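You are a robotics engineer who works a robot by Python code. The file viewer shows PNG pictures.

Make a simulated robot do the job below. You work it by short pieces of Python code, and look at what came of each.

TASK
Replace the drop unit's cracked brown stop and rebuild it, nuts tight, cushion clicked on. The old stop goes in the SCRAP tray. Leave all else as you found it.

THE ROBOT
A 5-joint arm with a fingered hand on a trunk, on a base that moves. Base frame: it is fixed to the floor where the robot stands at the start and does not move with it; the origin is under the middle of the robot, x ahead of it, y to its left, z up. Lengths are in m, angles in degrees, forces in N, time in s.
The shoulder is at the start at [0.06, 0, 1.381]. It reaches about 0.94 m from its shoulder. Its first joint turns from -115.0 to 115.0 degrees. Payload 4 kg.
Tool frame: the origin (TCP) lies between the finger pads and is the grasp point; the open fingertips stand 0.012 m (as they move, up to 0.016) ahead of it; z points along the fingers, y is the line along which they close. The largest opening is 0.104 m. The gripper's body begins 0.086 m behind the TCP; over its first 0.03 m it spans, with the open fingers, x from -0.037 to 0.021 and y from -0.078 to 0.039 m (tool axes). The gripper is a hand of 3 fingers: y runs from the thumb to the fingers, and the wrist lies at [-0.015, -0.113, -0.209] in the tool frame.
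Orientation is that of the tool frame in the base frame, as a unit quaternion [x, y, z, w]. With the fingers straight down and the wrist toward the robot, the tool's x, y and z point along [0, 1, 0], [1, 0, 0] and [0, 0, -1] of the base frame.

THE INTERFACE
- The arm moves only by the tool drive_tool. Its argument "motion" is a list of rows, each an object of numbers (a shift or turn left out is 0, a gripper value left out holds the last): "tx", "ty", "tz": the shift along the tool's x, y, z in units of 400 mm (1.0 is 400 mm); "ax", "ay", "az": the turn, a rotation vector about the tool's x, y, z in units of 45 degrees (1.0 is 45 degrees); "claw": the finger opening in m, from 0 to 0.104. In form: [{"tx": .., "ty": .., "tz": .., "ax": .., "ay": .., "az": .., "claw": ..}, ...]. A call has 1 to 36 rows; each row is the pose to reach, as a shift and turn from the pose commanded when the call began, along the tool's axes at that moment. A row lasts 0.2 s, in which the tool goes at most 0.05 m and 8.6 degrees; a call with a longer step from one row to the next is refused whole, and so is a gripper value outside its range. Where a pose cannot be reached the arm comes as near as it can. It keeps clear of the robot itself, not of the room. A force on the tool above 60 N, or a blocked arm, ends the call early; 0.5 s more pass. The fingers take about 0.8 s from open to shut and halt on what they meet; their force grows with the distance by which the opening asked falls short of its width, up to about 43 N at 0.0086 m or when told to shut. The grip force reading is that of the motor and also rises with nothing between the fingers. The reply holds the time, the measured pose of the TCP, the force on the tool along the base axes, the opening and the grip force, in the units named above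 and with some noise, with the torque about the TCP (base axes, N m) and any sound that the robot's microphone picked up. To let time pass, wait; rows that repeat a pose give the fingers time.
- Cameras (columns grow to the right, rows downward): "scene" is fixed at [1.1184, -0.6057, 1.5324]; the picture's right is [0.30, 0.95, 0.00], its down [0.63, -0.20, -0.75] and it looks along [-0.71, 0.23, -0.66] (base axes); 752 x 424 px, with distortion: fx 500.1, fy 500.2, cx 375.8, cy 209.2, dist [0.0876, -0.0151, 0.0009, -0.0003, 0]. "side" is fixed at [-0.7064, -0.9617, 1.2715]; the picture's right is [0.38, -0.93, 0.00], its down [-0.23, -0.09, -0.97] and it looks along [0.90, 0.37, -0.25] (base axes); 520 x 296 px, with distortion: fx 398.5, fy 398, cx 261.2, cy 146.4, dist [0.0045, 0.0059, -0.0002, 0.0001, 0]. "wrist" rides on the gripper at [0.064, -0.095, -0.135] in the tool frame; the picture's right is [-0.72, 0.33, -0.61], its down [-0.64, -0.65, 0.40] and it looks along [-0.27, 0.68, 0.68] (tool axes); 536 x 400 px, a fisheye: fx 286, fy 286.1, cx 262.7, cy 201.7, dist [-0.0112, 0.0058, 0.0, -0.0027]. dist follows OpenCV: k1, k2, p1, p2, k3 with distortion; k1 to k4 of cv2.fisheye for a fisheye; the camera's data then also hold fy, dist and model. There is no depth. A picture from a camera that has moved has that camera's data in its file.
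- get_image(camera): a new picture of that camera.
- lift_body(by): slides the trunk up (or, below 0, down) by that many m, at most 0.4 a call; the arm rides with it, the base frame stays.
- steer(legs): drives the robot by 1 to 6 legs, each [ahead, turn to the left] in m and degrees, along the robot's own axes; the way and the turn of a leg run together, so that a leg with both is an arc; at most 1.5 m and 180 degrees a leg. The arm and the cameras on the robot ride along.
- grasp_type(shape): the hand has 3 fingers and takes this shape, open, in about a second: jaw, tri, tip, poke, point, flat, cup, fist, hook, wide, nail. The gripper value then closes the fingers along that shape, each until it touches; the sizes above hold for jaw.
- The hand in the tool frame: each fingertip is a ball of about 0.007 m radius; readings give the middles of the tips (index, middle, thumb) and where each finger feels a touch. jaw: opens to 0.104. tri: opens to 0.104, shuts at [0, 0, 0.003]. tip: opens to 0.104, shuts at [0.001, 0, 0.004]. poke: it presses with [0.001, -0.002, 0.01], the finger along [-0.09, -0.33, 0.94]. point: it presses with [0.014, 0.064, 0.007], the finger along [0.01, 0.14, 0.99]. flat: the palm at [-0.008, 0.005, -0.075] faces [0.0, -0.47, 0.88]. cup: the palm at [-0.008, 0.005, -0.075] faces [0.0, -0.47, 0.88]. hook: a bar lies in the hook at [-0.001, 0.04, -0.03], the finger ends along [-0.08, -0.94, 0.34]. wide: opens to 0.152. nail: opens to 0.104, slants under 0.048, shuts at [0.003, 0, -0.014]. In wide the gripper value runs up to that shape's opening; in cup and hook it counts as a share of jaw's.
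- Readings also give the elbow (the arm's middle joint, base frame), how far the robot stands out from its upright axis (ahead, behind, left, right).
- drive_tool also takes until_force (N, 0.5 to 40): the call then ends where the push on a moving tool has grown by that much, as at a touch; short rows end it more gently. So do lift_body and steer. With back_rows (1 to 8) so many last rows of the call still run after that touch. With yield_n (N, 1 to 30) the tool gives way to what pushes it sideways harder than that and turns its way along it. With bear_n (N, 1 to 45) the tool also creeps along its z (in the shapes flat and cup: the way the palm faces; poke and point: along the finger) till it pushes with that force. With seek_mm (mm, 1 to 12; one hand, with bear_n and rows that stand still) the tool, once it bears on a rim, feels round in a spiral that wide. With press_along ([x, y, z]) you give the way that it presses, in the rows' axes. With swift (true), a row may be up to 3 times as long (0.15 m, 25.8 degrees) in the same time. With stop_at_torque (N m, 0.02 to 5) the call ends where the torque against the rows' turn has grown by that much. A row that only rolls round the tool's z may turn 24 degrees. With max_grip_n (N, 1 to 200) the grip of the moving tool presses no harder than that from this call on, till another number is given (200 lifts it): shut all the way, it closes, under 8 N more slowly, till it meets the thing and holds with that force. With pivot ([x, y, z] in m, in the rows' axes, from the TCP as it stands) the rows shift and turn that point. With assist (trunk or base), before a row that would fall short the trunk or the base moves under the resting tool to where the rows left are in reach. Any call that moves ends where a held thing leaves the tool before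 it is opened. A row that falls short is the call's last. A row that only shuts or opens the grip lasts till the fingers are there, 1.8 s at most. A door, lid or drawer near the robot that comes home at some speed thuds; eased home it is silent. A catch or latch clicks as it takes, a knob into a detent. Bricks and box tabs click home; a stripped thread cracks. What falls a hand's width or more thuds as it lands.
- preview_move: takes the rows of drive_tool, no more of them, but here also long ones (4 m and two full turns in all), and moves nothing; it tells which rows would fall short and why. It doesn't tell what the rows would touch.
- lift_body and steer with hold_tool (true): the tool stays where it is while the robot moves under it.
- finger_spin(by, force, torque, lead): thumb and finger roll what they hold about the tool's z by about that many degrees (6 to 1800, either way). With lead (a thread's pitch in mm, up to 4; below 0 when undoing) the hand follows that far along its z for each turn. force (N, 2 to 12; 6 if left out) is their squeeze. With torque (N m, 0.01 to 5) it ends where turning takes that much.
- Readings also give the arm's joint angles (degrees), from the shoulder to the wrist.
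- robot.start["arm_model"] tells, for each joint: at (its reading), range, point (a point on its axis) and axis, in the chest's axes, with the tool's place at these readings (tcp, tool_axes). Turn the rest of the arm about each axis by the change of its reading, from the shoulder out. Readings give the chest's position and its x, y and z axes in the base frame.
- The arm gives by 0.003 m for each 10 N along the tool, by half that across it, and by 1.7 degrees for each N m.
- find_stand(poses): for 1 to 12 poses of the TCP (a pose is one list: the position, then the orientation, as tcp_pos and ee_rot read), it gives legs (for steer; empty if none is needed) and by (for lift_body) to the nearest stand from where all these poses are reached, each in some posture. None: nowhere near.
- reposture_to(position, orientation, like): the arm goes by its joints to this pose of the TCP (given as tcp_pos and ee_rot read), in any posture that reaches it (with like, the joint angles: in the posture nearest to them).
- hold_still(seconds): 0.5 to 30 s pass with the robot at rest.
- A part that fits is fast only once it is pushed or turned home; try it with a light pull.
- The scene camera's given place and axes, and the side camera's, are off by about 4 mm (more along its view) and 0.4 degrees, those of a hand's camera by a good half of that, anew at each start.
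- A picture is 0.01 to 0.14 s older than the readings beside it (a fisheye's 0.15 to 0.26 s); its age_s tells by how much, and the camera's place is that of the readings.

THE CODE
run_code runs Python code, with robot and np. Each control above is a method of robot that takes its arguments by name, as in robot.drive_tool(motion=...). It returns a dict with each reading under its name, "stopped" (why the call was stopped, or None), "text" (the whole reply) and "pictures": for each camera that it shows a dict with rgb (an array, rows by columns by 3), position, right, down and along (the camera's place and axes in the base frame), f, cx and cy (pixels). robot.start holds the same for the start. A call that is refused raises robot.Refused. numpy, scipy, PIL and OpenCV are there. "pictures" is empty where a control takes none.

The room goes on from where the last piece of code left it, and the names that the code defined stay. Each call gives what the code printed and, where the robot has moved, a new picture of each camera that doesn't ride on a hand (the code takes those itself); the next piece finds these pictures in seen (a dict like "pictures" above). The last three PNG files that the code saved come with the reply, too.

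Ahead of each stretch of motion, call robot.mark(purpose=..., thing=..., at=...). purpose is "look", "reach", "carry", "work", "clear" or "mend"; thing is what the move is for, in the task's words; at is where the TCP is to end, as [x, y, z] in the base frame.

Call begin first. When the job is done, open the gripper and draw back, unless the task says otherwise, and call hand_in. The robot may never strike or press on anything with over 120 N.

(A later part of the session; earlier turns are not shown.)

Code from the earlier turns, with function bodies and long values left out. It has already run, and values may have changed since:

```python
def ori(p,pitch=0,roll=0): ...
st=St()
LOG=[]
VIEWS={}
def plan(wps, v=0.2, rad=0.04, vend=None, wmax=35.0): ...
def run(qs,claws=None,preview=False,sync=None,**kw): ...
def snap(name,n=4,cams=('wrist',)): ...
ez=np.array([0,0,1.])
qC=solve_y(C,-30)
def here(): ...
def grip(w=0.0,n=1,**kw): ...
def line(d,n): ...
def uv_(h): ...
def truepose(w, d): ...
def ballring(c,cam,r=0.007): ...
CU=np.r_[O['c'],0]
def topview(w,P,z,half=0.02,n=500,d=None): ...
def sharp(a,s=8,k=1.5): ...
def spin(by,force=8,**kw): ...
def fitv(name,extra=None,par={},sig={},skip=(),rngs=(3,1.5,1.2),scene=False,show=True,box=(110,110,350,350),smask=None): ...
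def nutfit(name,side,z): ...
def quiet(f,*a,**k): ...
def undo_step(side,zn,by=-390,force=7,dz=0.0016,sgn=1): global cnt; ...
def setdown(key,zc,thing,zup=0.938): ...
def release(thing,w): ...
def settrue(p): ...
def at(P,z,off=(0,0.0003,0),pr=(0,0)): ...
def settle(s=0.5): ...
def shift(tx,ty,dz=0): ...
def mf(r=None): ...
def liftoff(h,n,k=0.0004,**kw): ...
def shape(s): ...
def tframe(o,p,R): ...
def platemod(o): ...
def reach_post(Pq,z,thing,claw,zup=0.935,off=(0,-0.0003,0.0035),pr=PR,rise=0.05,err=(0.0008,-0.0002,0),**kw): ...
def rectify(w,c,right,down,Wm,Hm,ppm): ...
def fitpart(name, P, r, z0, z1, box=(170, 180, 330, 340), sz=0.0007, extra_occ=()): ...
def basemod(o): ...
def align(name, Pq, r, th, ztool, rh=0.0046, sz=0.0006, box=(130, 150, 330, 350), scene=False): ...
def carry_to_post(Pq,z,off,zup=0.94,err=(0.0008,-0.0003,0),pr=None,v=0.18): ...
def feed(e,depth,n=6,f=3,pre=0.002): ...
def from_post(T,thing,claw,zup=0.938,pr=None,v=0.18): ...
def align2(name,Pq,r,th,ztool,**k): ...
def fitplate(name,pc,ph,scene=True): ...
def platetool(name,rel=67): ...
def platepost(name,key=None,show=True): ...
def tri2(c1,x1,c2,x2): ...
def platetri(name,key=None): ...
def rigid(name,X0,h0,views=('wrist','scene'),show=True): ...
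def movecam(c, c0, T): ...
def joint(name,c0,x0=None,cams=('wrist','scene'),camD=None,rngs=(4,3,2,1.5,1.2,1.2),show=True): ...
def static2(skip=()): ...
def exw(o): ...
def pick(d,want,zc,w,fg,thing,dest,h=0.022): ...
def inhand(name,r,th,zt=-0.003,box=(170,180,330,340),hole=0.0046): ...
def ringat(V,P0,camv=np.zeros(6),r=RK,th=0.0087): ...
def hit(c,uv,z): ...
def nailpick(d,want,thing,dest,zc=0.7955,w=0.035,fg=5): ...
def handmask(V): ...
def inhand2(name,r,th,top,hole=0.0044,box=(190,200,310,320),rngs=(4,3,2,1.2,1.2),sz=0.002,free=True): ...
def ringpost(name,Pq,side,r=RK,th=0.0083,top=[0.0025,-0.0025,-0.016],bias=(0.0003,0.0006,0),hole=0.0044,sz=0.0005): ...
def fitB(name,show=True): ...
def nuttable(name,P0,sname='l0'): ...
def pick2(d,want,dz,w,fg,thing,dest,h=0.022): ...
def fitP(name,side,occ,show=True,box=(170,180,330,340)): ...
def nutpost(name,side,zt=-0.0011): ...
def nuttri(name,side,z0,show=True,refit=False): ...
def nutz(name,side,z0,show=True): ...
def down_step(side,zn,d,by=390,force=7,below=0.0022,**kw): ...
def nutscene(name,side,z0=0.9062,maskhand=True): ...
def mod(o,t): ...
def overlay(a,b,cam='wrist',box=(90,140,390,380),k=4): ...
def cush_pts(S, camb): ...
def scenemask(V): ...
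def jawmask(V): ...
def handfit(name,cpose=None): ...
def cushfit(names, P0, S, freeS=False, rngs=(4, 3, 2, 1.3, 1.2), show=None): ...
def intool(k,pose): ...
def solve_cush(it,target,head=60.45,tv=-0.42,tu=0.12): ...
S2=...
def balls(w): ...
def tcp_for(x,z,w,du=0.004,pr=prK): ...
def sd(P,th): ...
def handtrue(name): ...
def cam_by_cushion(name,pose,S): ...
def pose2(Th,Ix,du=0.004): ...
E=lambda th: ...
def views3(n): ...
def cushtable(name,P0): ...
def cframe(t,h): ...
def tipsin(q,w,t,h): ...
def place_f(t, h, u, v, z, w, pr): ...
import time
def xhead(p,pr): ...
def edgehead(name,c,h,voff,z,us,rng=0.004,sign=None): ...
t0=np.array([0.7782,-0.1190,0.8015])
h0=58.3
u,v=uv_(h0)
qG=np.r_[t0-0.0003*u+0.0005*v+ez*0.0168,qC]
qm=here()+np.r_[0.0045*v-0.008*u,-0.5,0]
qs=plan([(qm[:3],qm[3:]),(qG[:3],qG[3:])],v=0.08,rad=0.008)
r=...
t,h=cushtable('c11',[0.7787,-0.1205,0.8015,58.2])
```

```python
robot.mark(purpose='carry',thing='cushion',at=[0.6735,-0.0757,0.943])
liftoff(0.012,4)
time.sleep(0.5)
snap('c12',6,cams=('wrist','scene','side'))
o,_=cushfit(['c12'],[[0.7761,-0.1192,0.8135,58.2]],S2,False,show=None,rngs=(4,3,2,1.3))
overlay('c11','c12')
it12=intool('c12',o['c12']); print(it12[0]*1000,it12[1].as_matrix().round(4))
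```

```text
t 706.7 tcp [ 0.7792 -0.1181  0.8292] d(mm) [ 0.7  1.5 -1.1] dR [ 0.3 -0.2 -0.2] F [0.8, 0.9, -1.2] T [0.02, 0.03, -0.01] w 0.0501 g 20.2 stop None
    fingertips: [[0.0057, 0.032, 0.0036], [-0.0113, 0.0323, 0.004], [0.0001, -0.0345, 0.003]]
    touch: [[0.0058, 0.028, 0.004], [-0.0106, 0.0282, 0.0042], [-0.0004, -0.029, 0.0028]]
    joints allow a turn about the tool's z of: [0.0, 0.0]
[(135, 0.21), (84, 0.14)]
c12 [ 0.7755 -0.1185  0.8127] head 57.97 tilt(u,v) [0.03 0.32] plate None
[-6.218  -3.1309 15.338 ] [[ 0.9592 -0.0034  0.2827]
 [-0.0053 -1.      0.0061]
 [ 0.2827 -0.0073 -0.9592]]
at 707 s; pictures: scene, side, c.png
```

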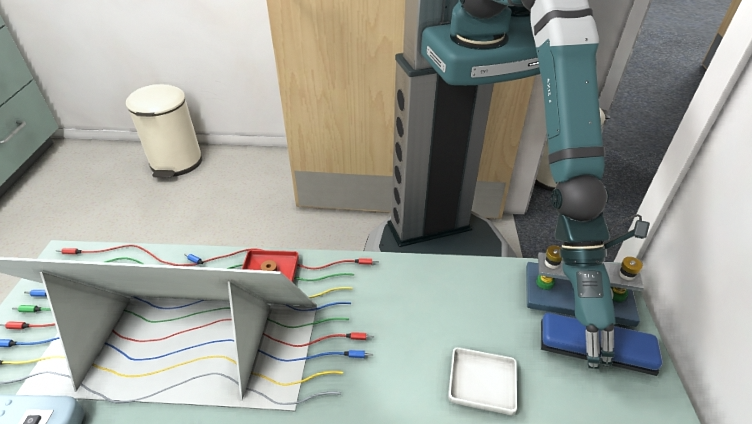

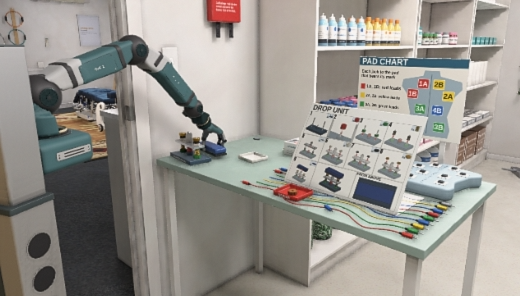

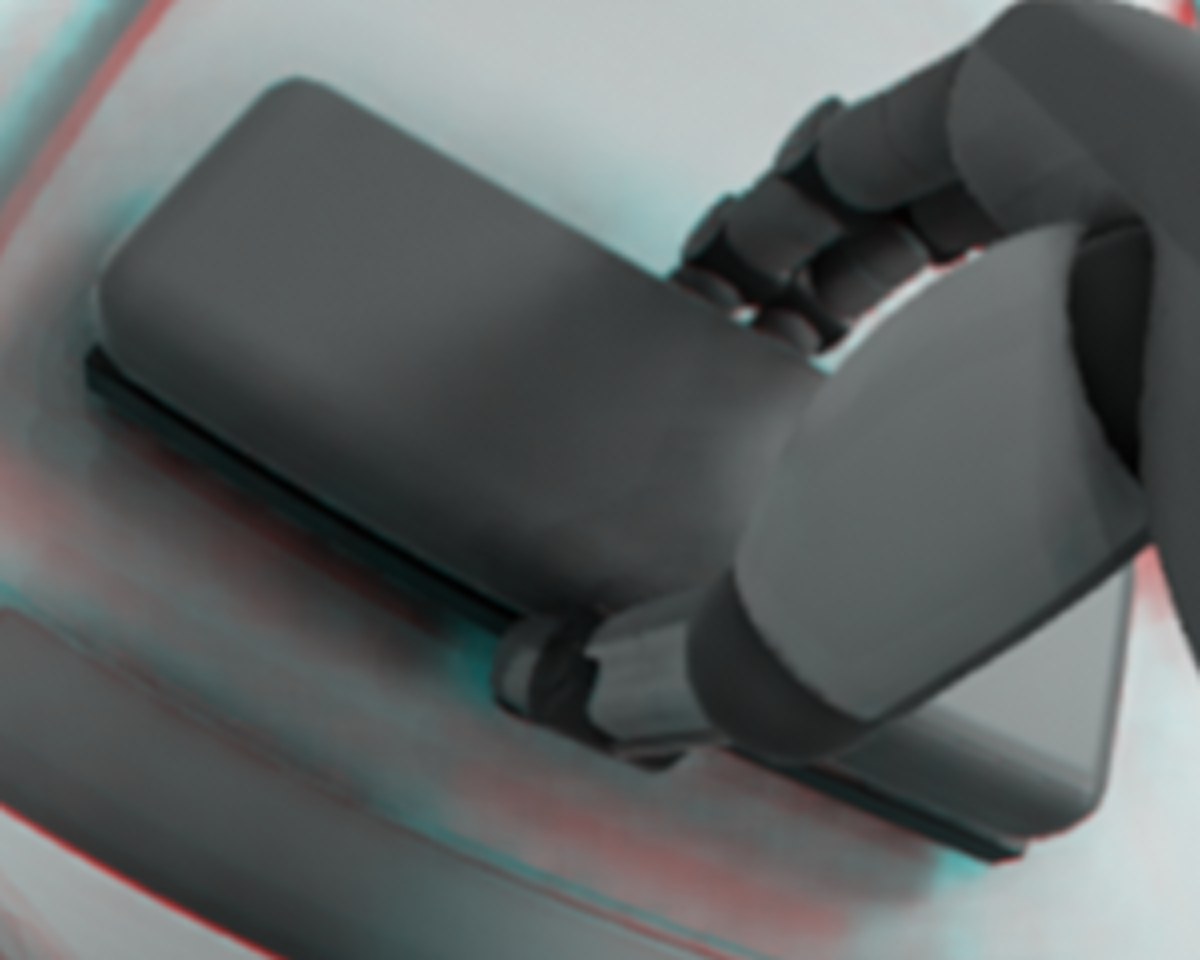

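```python
tgt=np.array([0.6716,-0.0741,0.9265])
x=solve_cush(it12,tgt,head=60.4,tv=-0.2,tu=0.1); print(x)
# keep the orientation close to that of the grip
qH=np.r_[x[:3],x[3:]]
up=np.r_[st.p[:2]+(qH[:2]-st.p[:2])*0.08,0.962]
robot.mark(purpose='carry',thing='cushion',at=qH[:3].tolist())
wps=[(up,st.pr),(np.r_[qH[:2],0.960],qH[3:]),(qH[:3],qH[3:])]
qs=plan(wps,v=0.11,rad=[0.04,0.018])
for q in qs:
    R=ori(q[:3],q[3],q[4]); t=q[:3]+R.apply(it12[0]); print(((t[:2]-CU[:2])@uv_(60.2)[1][:2]*1000).round(1),t[2].round(4),end=' | ')
```

```text
resid head,tu,tv [ 0.05 -0.06  0.02]
[ 0.675  -0.0742  0.943  -3.4795 25.7523]
111.2 0.8264 | 109.7 0.8476 | 108.2 0.8691 | 106.8 0.8906 | 105.0 0.912 | 97.0 0.9317 | 79.4 0.9429 | 58.2 0.9447 | 36.8 0.9442 | 15.5 0.9437 | 1.2 0.9349 | -0.2 0.9265 |
at 707 s; pictures: none, as the robot has not moved
```

```python
r=run(qs)
time.sleep(0.4)
snap('c13',6,cams=('wrist','scene','side'))
o,_=cushfit(['c13'],[[0.6716,-0.0741,0.926,60.3]],S2,False,show='c13',rngs=(4,3,2,1.3,1.2))
overlay('c12','c13')
it13=intool('c13',o['c13']); print(it13[0]*1000,it13[1].as_matrix().round(4))
```

```text
t 709.6 tcp [ 0.6757 -0.0742  0.942 ] d(mm) [ 0.7 -0.  -1. ] dR [ 0.5  0.1 -0.5] F [-0.2, -0.6, -1.2] T [0.02, -0.03, 0.02] w 0.05 g 20.3 stop None
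    fingertips: [[0.0047, 0.0319, 0.0041], [-0.0113, 0.0323, 0.004], [0.0001, -0.0345, 0.003]]
    touch: [[0.0051, 0.0272, 0.0038], [-0.0112, 0.0266, 0.0043], [-0.0001, -0.0308, 0.003]]
    joints allow a turn about the tool's z of: [0.0, 0.0]
[(136, 0.16), (98, 0.16)]
c13 [ 0.673  -0.074   0.9262] head 59.70 tilt(u,v) [-0.18 -0.44] plate (array([ 0.6711, -0.0741]), np.float64(60.67))
[-6.1501 -2.796  15.7684] [[ 0.9591 -0.0041  0.2829]
 [-0.0028 -1.     -0.0049]
 [ 0.2829  0.0039 -0.9591]]
at 710 s; pictures: scene, side, b.png, a.png, c.png
```

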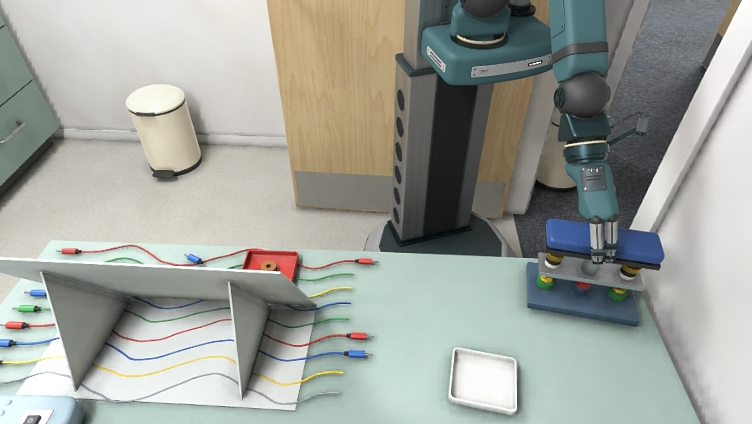

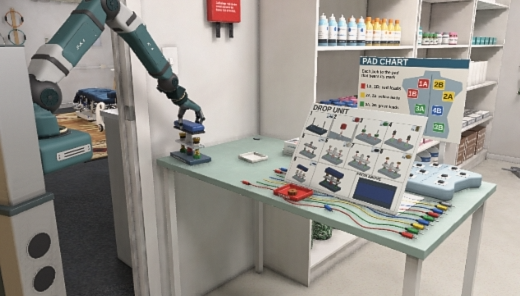

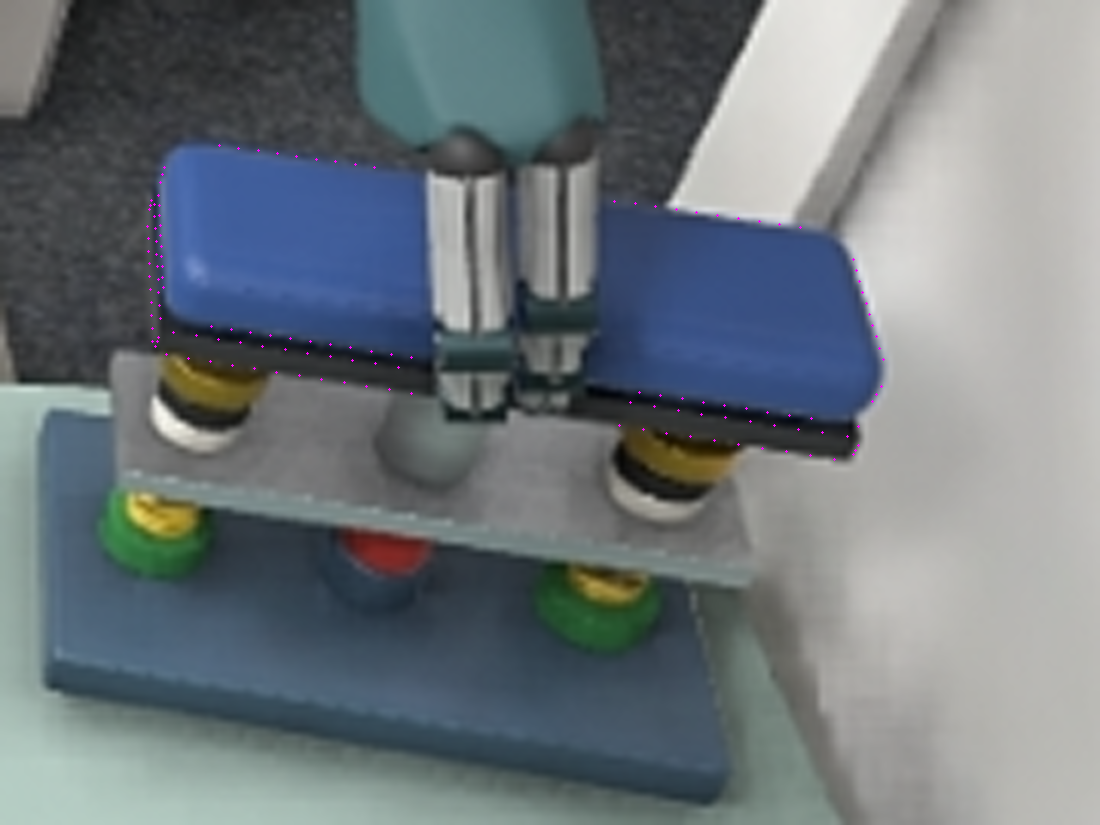

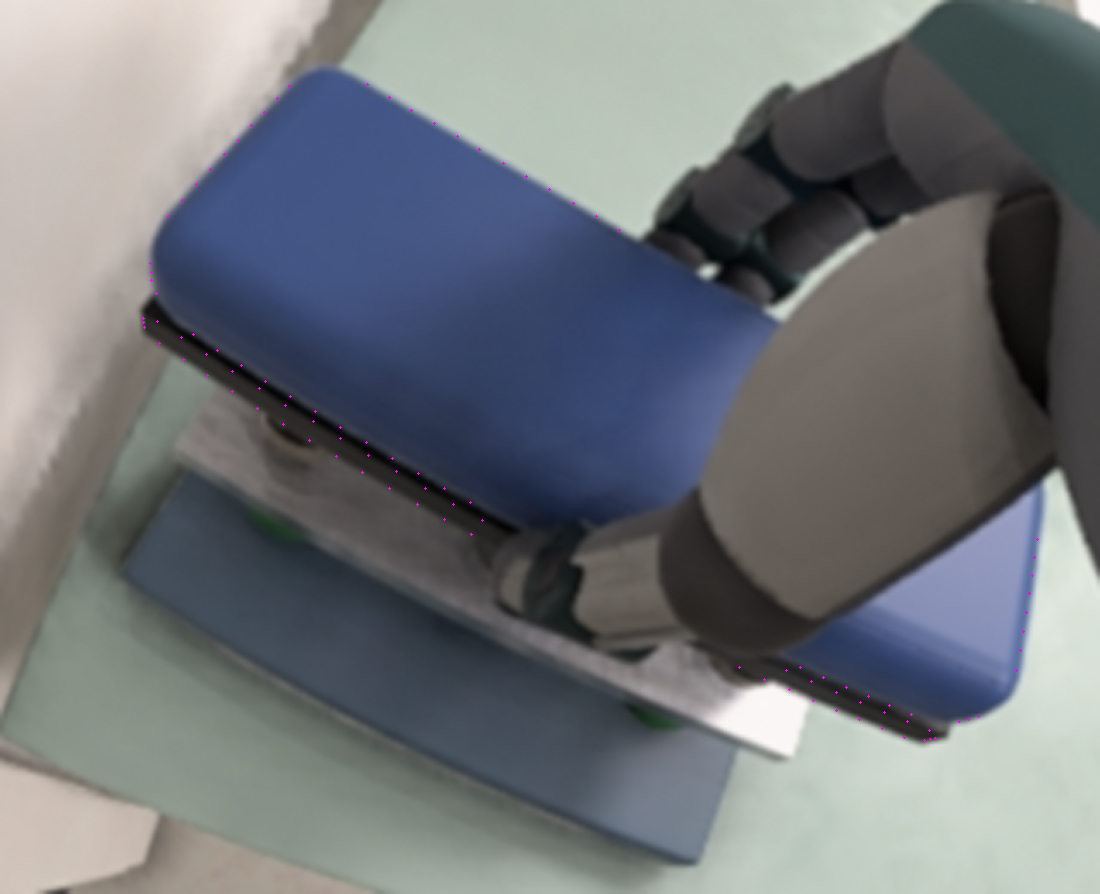

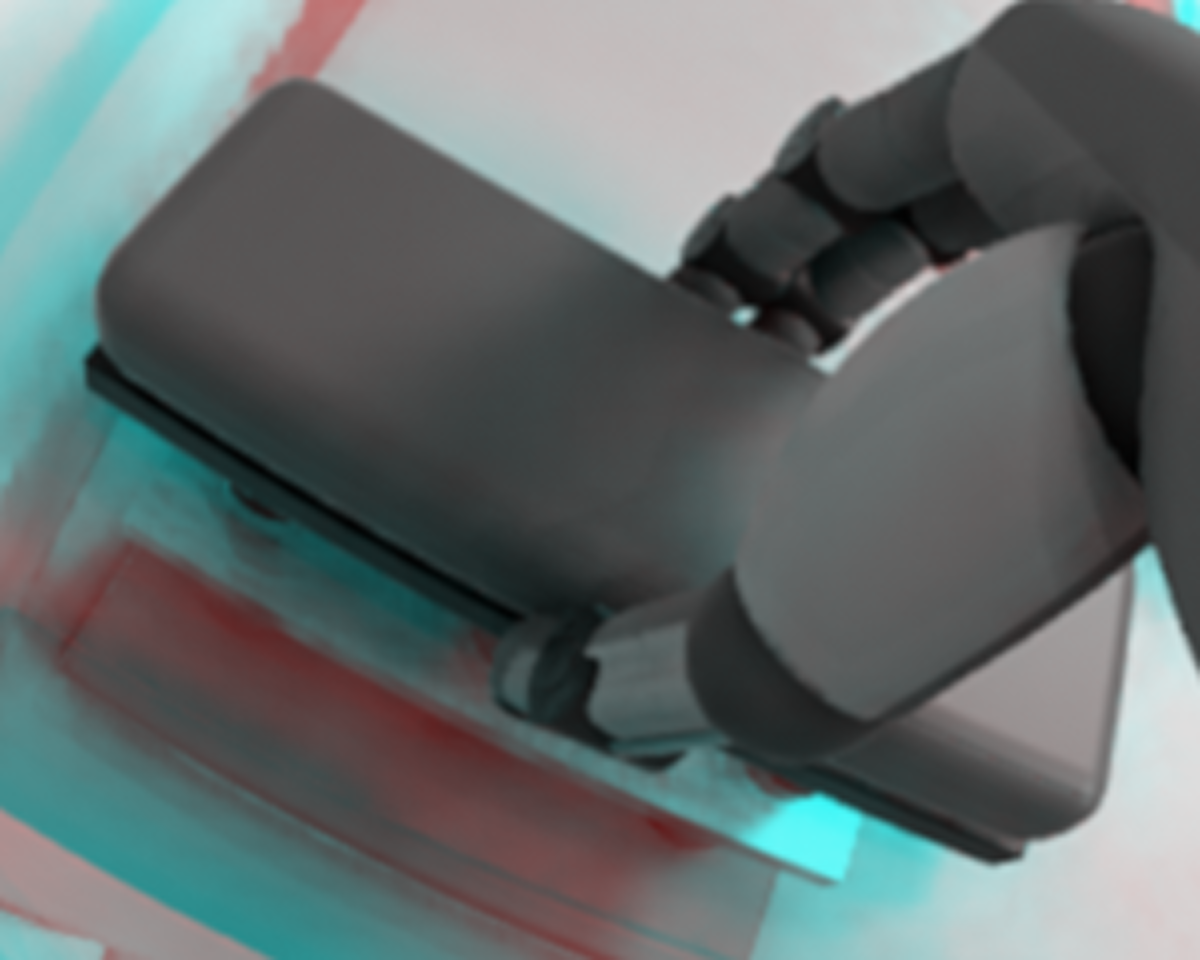

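```python
def cush_cmd(pose):
    # cushion pose in the commanded tool frame
    t,Rc=pose; return st.R.inv().apply(t-st.p),st.R.inv()*Rc
itc=cush_cmd(o['c13'])
tgt=np.array([0.6713,-0.0743,0.9232])
x=solve_cush(itc,tgt,head=60.45,tv=-0.3,tu=0.15); print(x,here())
robot.mark(purpose='carry',thing='cushion',at=[float(x[0]),float(x[1]),0.930])
q0=here(); r=run([q0+(x-q0)*k for k in (0.5,1.0)])
time.sleep(0.4)
snap('c14',6,cams=('wrist','scene','side'))
o,_=cushfit(['c14'],[[0.6713,-0.0743,0.9232,60.4]],S2,False,show='c14',rngs=(3,2,1.3,1.2))
```

```text
resid head,tu,tv [-0.18  0.21 -0.08]
[ 0.6734 -0.0743  0.94   -3.2291 24.9977] [ 0.675  -0.0742  0.943  -3.4795 25.7523]
t 710.1 tcp [ 0.6741 -0.0743  0.9395] d(mm) [ 0.7 -0.  -0.5] dR [ 0.5 -0.1 -0.5] F [-0.2, -0.5, -1.1] T [0.0, -0.03, 0.04] w 0.05 g 19.8 stop None
    fingertips: [[0.0047, 0.0319, 0.0041], [-0.0113, 0.0323, 0.004], [0.0001, -0.0345, 0.003]]
    touch: [[0.0045, 0.0275, 0.0045], [-0.0112, 0.0267, 0.0035], [-0.0003, -0.0317, 0.0029]]
    joints allow a turn about the tool's z of: [0.0, 0.0]
[(135, 0.17), (100, 0.17)]
c14 [ 0.6716 -0.0742  0.9243] head 60.23 tilt(u,v) [ 0.3  -0.43] plate (array([ 0.6709, -0.0739]), np.float64(60.73))
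at 710 s; pictures: scene, side, b.png, a.png
```

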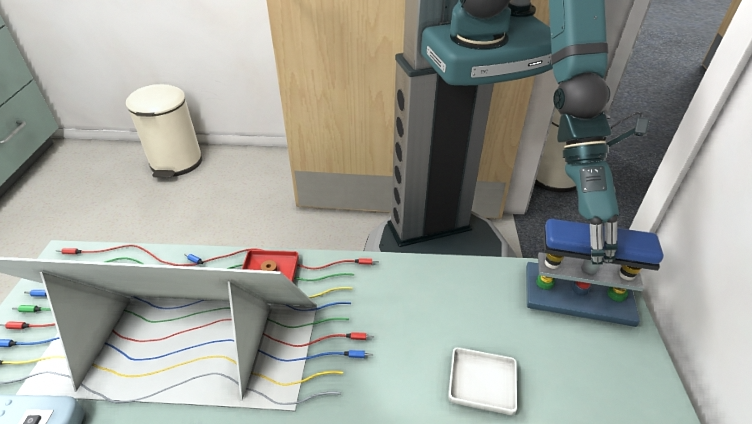

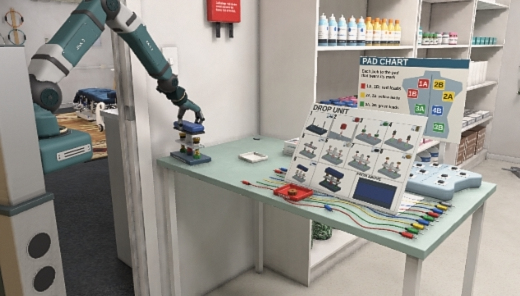

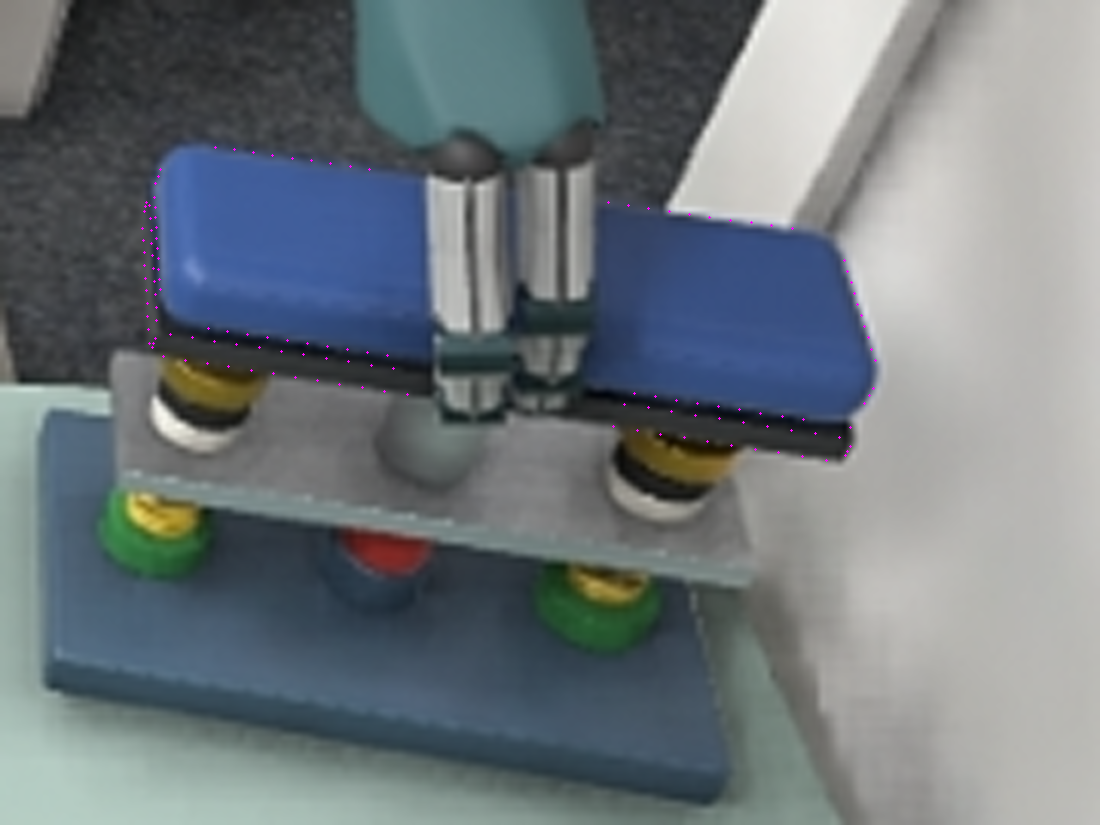

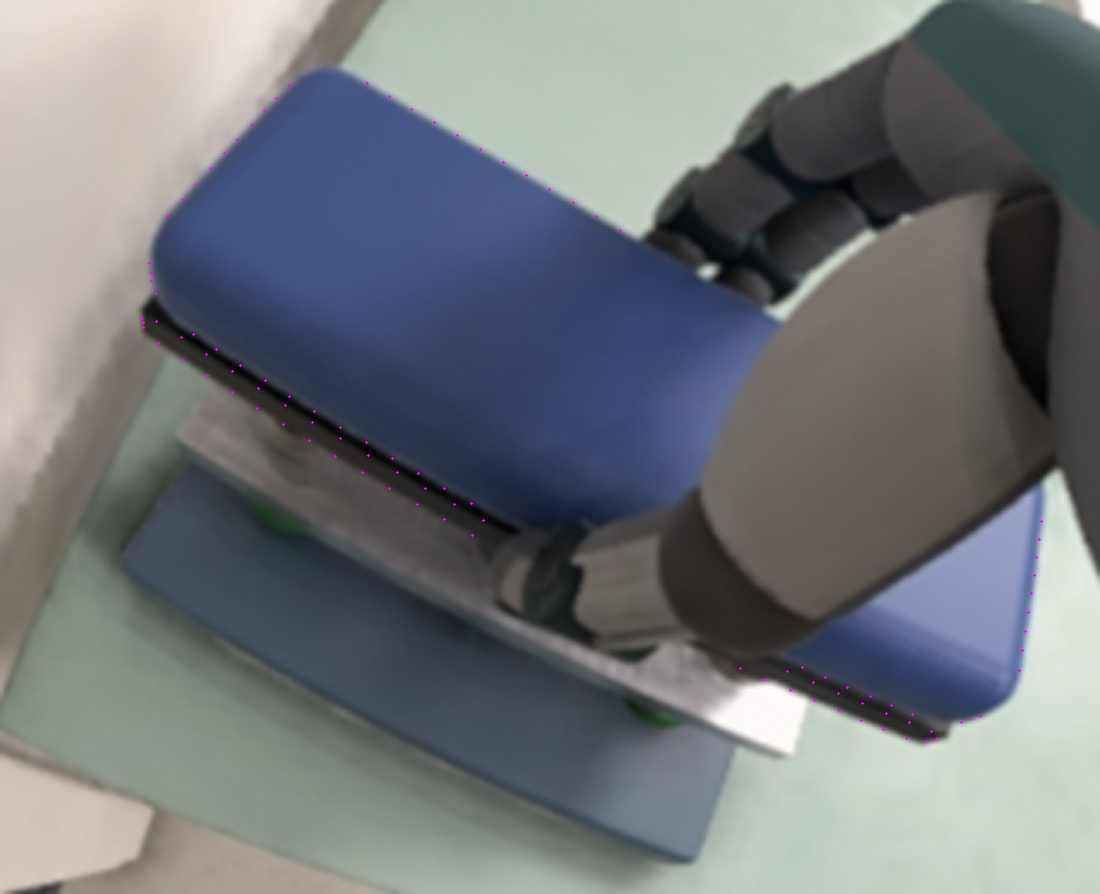

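```python
robot.mark(purpose='work',thing='cushion',at=(st.p+[-0.0005,0,-0.013]).tolist())
q0=here()+[-0.0005,0,0,0,0]
r=run([q0+[0,0,-z,0,0] for z in np.linspace(0.002,0.0125,7)],until_force=8)
time.sleep(0.4)
snap('c15',6,cams=('wrist','scene','side'))
zc=0.9243+(r['tcp_pos'][2]-0.9395)
o,_=cushfit(['c15'],[[0.6712,-0.0742,zc,60.4]],S2,False,show='c15',rngs=(3,2,1.3,1.2))
overlay('c14','c15')
```

```text
t 711.8 tcp [ 0.6742 -0.0741  0.9291] d(mm) [1.3 0.2 1.6] dR [ 0.4 -0.1 -0.5] F [0.1, -2.1, 5.6] T [-0.02, 0.0, 0.05] w 0.05 g 19.5 stop None
    fingertips: [[0.0047, 0.0319, 0.0041], [-0.0113, 0.0323, 0.004], [0.0001, -0.0345, 0.003]]
    touch: [[0.0047, 0.0287, 0.0044], [-0.0108, 0.0277, 0.0037], [0.0002, -0.0302, 0.0033]]
    joints allow a turn about the tool's z of: [0.0, 0.0]
    heard: snap
[(130, 0.18), (103, 0.19)]
c15 [ 0.671  -0.0737  0.9136] head 60.33 tilt(u,v) [-0.02 -0.46] plate (array([ 0.6707, -0.0741]), np.float64(60.68))
at 712 s; pictures: scene, side, b.png, a.png, c.png
```

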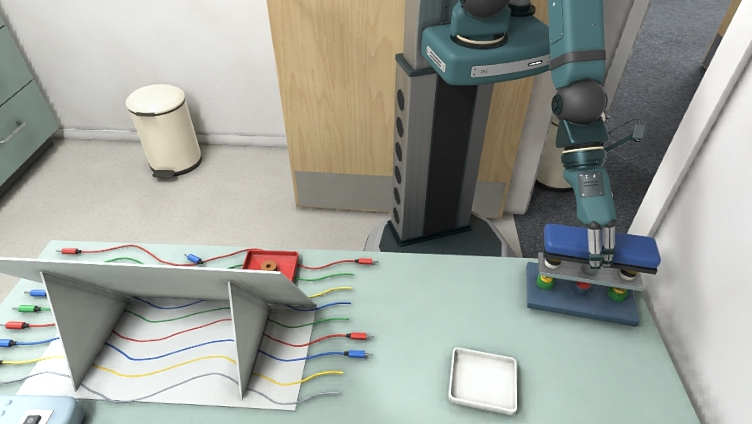

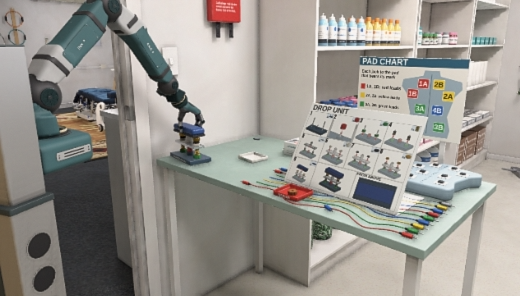

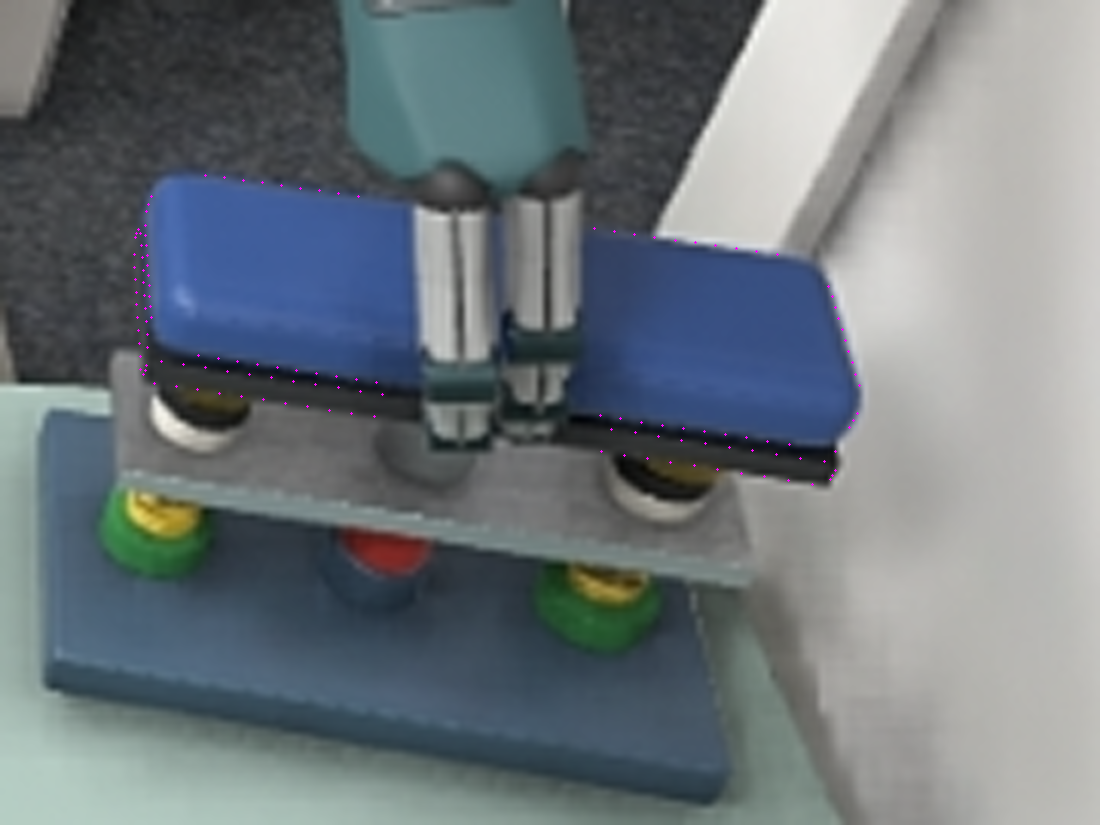

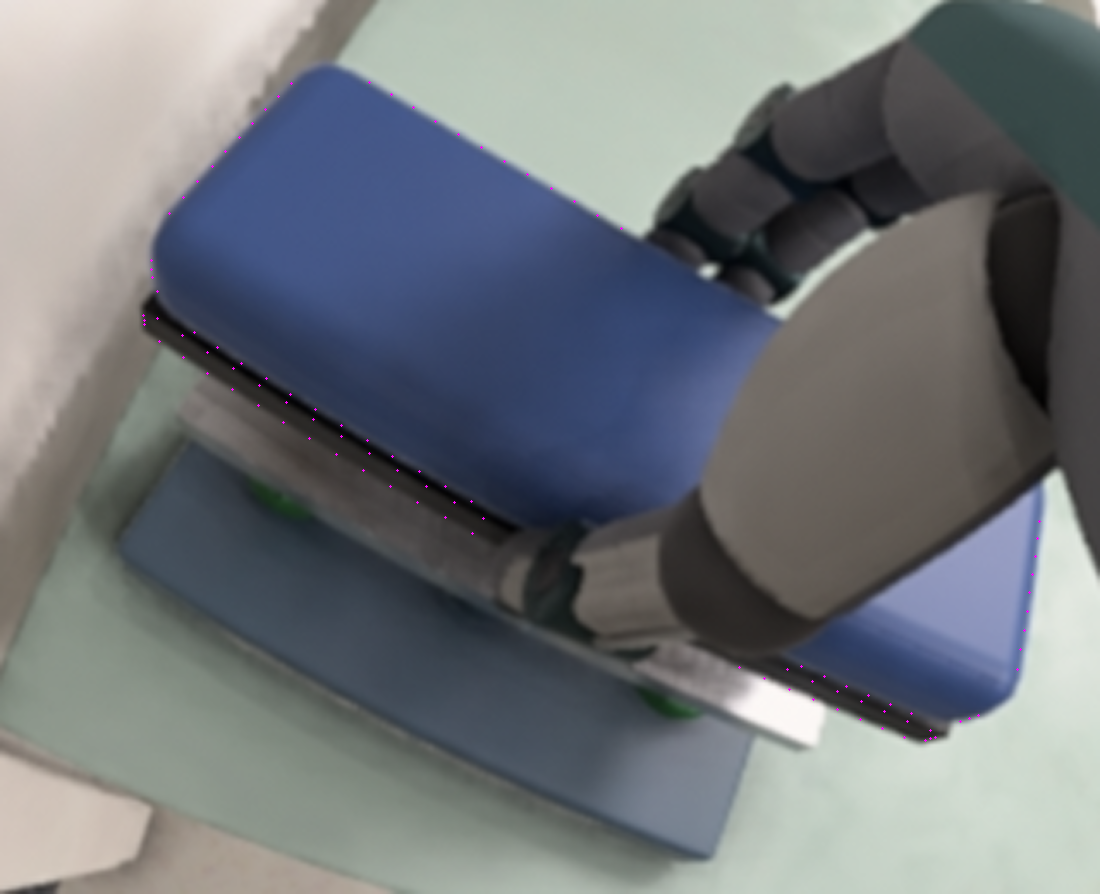

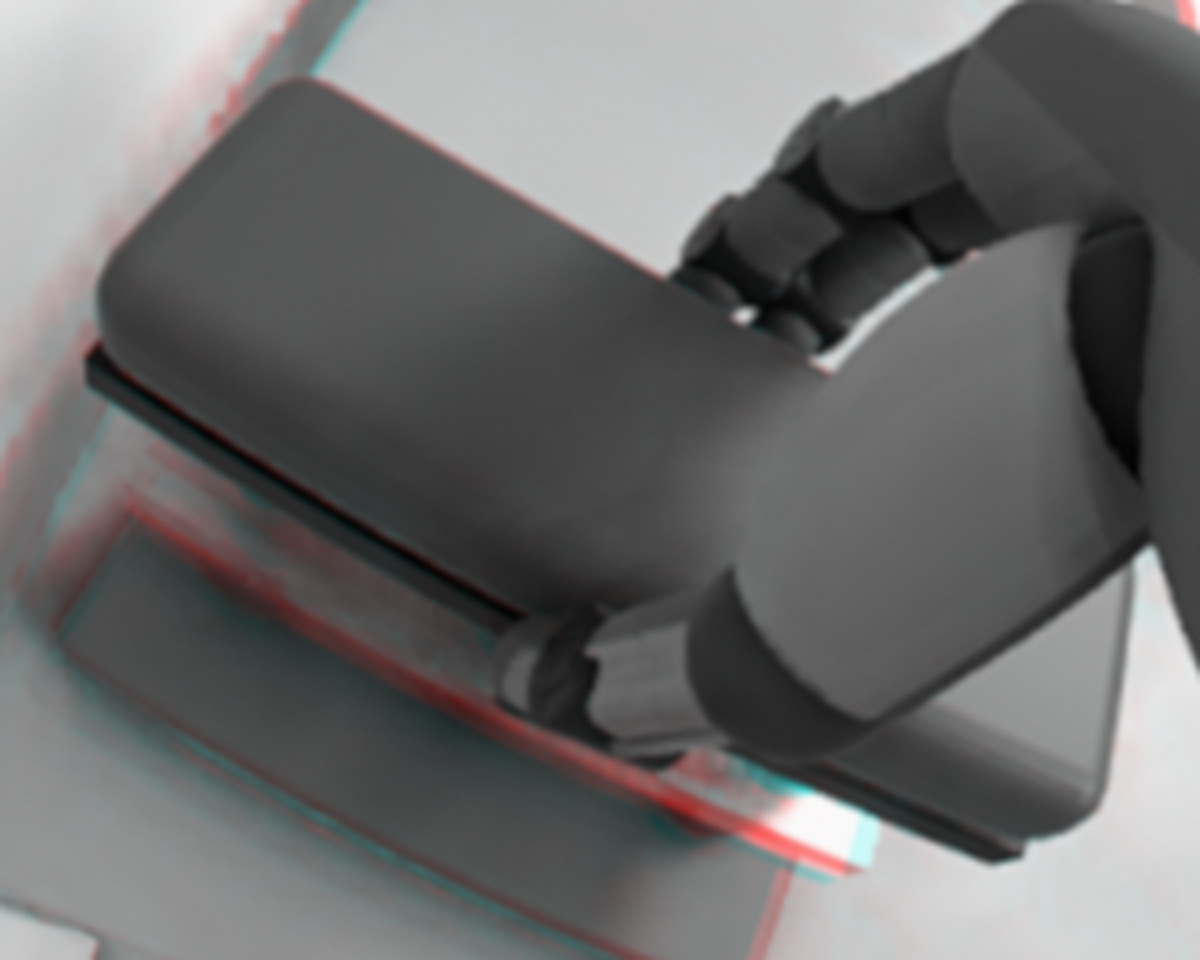

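```python
for i,r_ in enumerate(LOG):
    if 'heard' in r_['text']:
        print(i,r_['t'],[l for l in r_['text'].split('\n') if 'heard' in l],r_['tcp_pos'],r_['wrist_force'],r_['stopped'])
for r_ in LOG[:10]: print(r_['t'],r_['tcp_pos'],r_['wrist_force'],r_['gripper_width'],r_['grasp_force'],r_['stopped'])
```

```text
4 8.4 ['heard: pop'] [0.6711, -0.0769, 0.9525] [0.3, 1.0, -1.6] None
255 711.8 ['heard: snap'] [0.6742, -0.0741, 0.9291] [0.1, -2.1, 5.6] None
2.5 [0.5306, -0.1159, 1.0209] [0.5, -0.4, 0.2] 0.1036 0.1 None
4.3 [0.6645, -0.0869, 0.9723] [0.2, -0.6, 0.3] 0.0944 0.3 None
5.6 [0.673, -0.0766, 0.9374] [0.6, 0.3, -0.3] 0.0824 14.2 None
7.1 [0.6734, -0.077, 0.9372] [0.5, 0.0, -0.3] 0.0537 29.8 None
8.4 [0.6711, -0.0769, 0.9525] [0.3, 1.0, -1.6] 0.0458 29.6 None
10.5 [0.7992, -0.1307, 0.9902] [0.5, -0.4, -1.1] 0.0458 30.3 None
12.9 [0.7988, -0.1306, 0.8399] [-0.3, -0.3, -1.3] 0.0458 29.8 None
15.0 [0.7994, -0.1291, 0.8244] [-0.1, 0.4, 0.6] 0.0457 30.0 stopped in row 8: the force on the tool changed by as much as was asked; the commanded pose now lies on the row's line, as far along as the tool got
16.2 [0.7993, -0.1295, 0.824] [0.0, 0.3, 0.1] 0.0823 0.0 None
18.8 [0.6421, -0.1297, 0.9751] [-0.7, -0.3, 0.1] 0.0799 0.0 None
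at 712 s; pictures: none, as the robot has not moved
```

```python
robot.mark(purpose='work',thing='cushion',at=(st.p+[0,0,0.003]).tolist())
qs=line([0,0,0.0031],3); r=run(qs+[qs[-1]]*2)
snap('c16',4,cams=('wrist','scene','side'))
o,_=cushfit(['c16'],[[0.6712,-0.074,0.9138,60.4]],S2,False,show=None,rngs=(3,2,1.3,1.2))
```

```text
t 712.9 tcp [ 0.674  -0.074   0.9295] d(mm) [ 1.1  0.3 -1.1] dR [ 0.4 -0.1 -0.5] F [1.8, -1.9, 0.6] T [0.02, 0.0, 0.02] w 0.0498 g 20.0 stop None
    mean force: [2.52, -1.77, 0.49]
    fingertips: [[0.0047, 0.0319, 0.0041], [-0.0113, 0.0323, 0.004], [0.0001, -0.0345, 0.003]]
    touch: [[0.0042, 0.0275, 0.0034], [-0.0111, 0.0284, 0.0038], [-0.0006, -0.0299, 0.003]]
    joints allow a turn about the tool's z of: [0.0, 0.0]
[(130, 0.17), (101, 0.19)]
c16 [ 0.6711 -0.0738  0.9137] head 60.36 tilt(u,v) [-0.   -0.32] plate (array([ 0.6708, -0.0741]), np.float64(60.71))
at 713 s; pictures: scene, side
```

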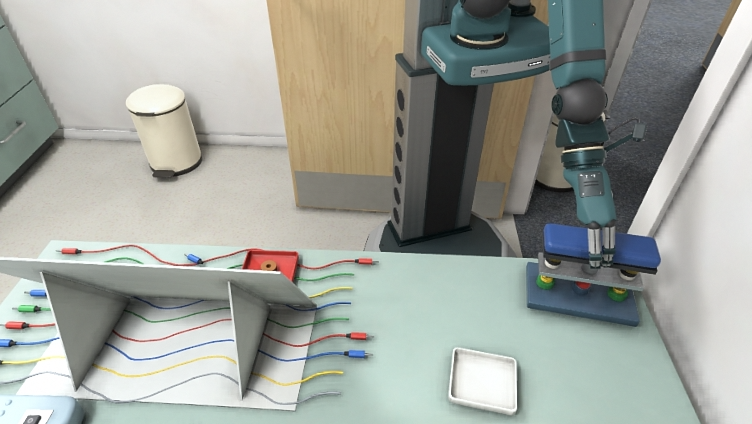

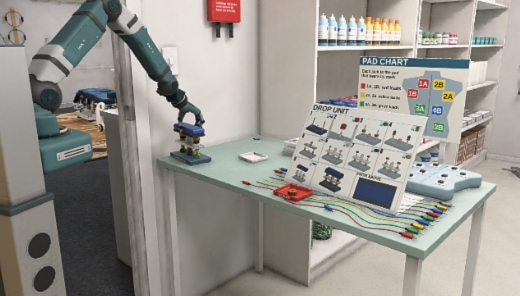

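```python
robot.mark(purpose='work',thing='cushion',at=(st.p+[0,0,0.0024]).tolist())
qs=line([-0.0,0,0.0024],2); r=run(qs+[qs[-1]]*2)
snap('c17',4,cams=('wrist','scene','side'))
o,_=cushfit(['c17'],[[0.6712,-0.074,0.9138,60.4]],S2,False,show=None,rngs=(3,2,1.3,1.2))
```

```text
t 713.8 tcp [ 0.6731 -0.0739  0.9294] d(mm) [ 0.2  0.4 -3.6] dR [ 0.5 -0.1 -0.5] F [2.8, -2.0, -3.7] T [0.01, -0.02, -0.02] w 0.0498 g 19.8 stop None
    mean force: [3.06, -1.23, -3.39]
    fingertips: [[0.0047, 0.0319, 0.0041], [-0.0113, 0.0323, 0.004], [0.0001, -0.0345, 0.003]]
    touch: [[0.0045, 0.0279, 0.0039], [-0.0107, 0.028, 0.0035], [0.0006, -0.0305, 0.0033]]
    joints allow a turn about the tool's z of: [0.0, 0.0]
[(134, 0.18), (101, 0.19)]
c17 [ 0.6711 -0.0738  0.9138] head 60.27 tilt(u,v) [-0.03 -0.28] plate (array([ 0.6708, -0.0742]), np.float64(60.61))
at 714 s; pictures: scene, side
```

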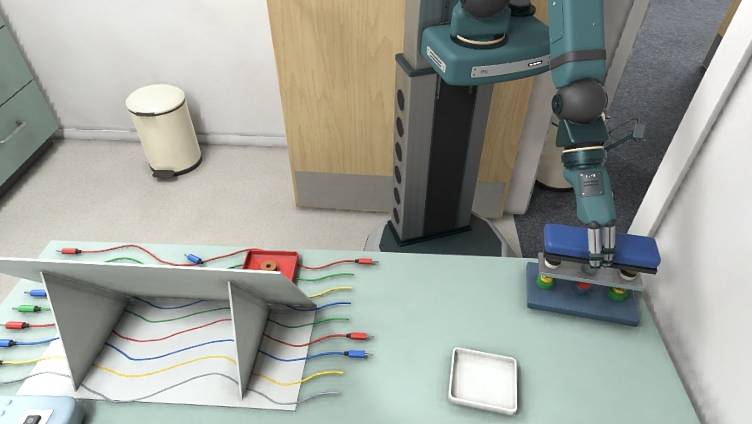

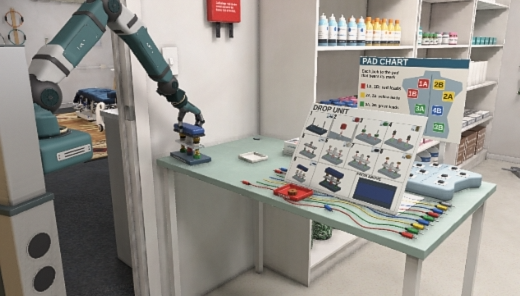

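```python
dest=np.array([0.57,-0.16,1.05])
robot.mark(purpose='clear',thing='cushion',at=dest.tolist())
q=here()+[0.0006,-0.0003,-0.002,0,0]
r=run([q,q],[0.0,0.086])
print(r['gripper_width'])
```

```text
t 715.2 tcp [ 0.6731 -0.0739  0.9293] d(mm) [-0.4  0.7 -1.7] dR [ 0.5 -0.1 -0.5] F [0.3, 0.2, 0.4] T [-0.02, 0.02, -0.02] w 0.0876 g 0.0 stop None
    fingertips: [[0.0056, 0.0498, 0.004], [-0.0114, 0.0501, 0.0046], [-0.0002, -0.0513, 0.003]]
    joints allow a turn about the tool's z of: [0.0, 0.0]
0.0876
at 715 s; pictures: scene, side
```

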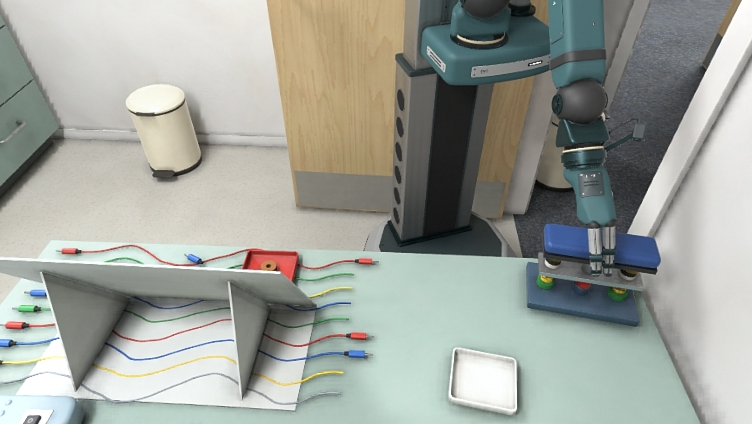

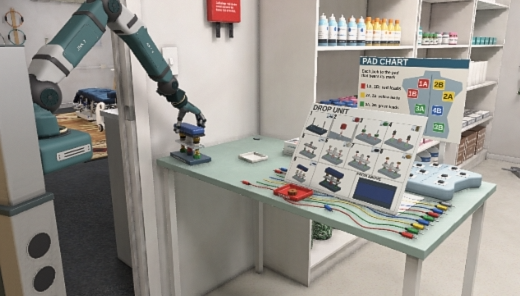

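```python
wps=[(np.r_[st.p[:2],1.01],st.pr),(dest,np.array([-3.,15.]))]
qs=plan(wps,v=0.18,rad=0.04)
run(qs,preview=True)
r=run(qs)
time.sleep(0.4)
snap('end',8,cams=('wrist','scene','side'))
from PIL import Image
s0=robot.start['pictures']['scene']['rgb']; s1=VIEWS['end']['scene']['rgb']
def z(a,box,k): return np.array(Image.fromarray(np.clip(a,0,255).astype(np.uint8)).crop(box).resize(((box[2]-box[0])*k,(box[3]-box[1])*k),Image.BICUBIC))
Image.fromarray(np.hstack([z(s0,(510,200,680,340),4),z(s1,(510,200,680,340),4)])).save('a.png')
d0=robot.start['pictures']['side']['rgb']; d1=VIEWS['end']['side']['rgb']
Image.fromarray(np.hstack([z(d0,(160,110,230,175),9),z(d1,(160,110,230,175),9)])).save('b.png')
g0=s0.astype(float).mean(2); g1=np.array(s1,float).mean(2); g1*=np.median(g0)/np.median(g1)
Image.fromarray(z(np.clip(np.dstack([g0,g1,g1]),0,255),(0,0,752,424),2)).save('c.png')
```

```text
9 every row is in reach
fingertips at the last pose, as now bent (base frame): [[0.615, -0.18, 1.047], [0.606, -0.195, 1.044], [0.527, -0.132, 1.044]]
t 717.3 tcp [ 0.5691 -0.1596  1.0481] d(mm) [-0.9  0.4 -1.9] dR [ 0.4 -0.3 -0.4] F [0.3, 0.3, -0.5] T [-0.02, 0.04, 0.03] w 0.0876 g 0.1 stop None
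    fingertips: [[0.0056, 0.0498, 0.004], [-0.0114, 0.0501, 0.0046], [-0.0002, -0.0513, 0.003]]
    joints allow a turn about the tool's z of: [0.0, 0.0]
at 717 s; pictures: scene, side, a.png, b.png, c.png
```

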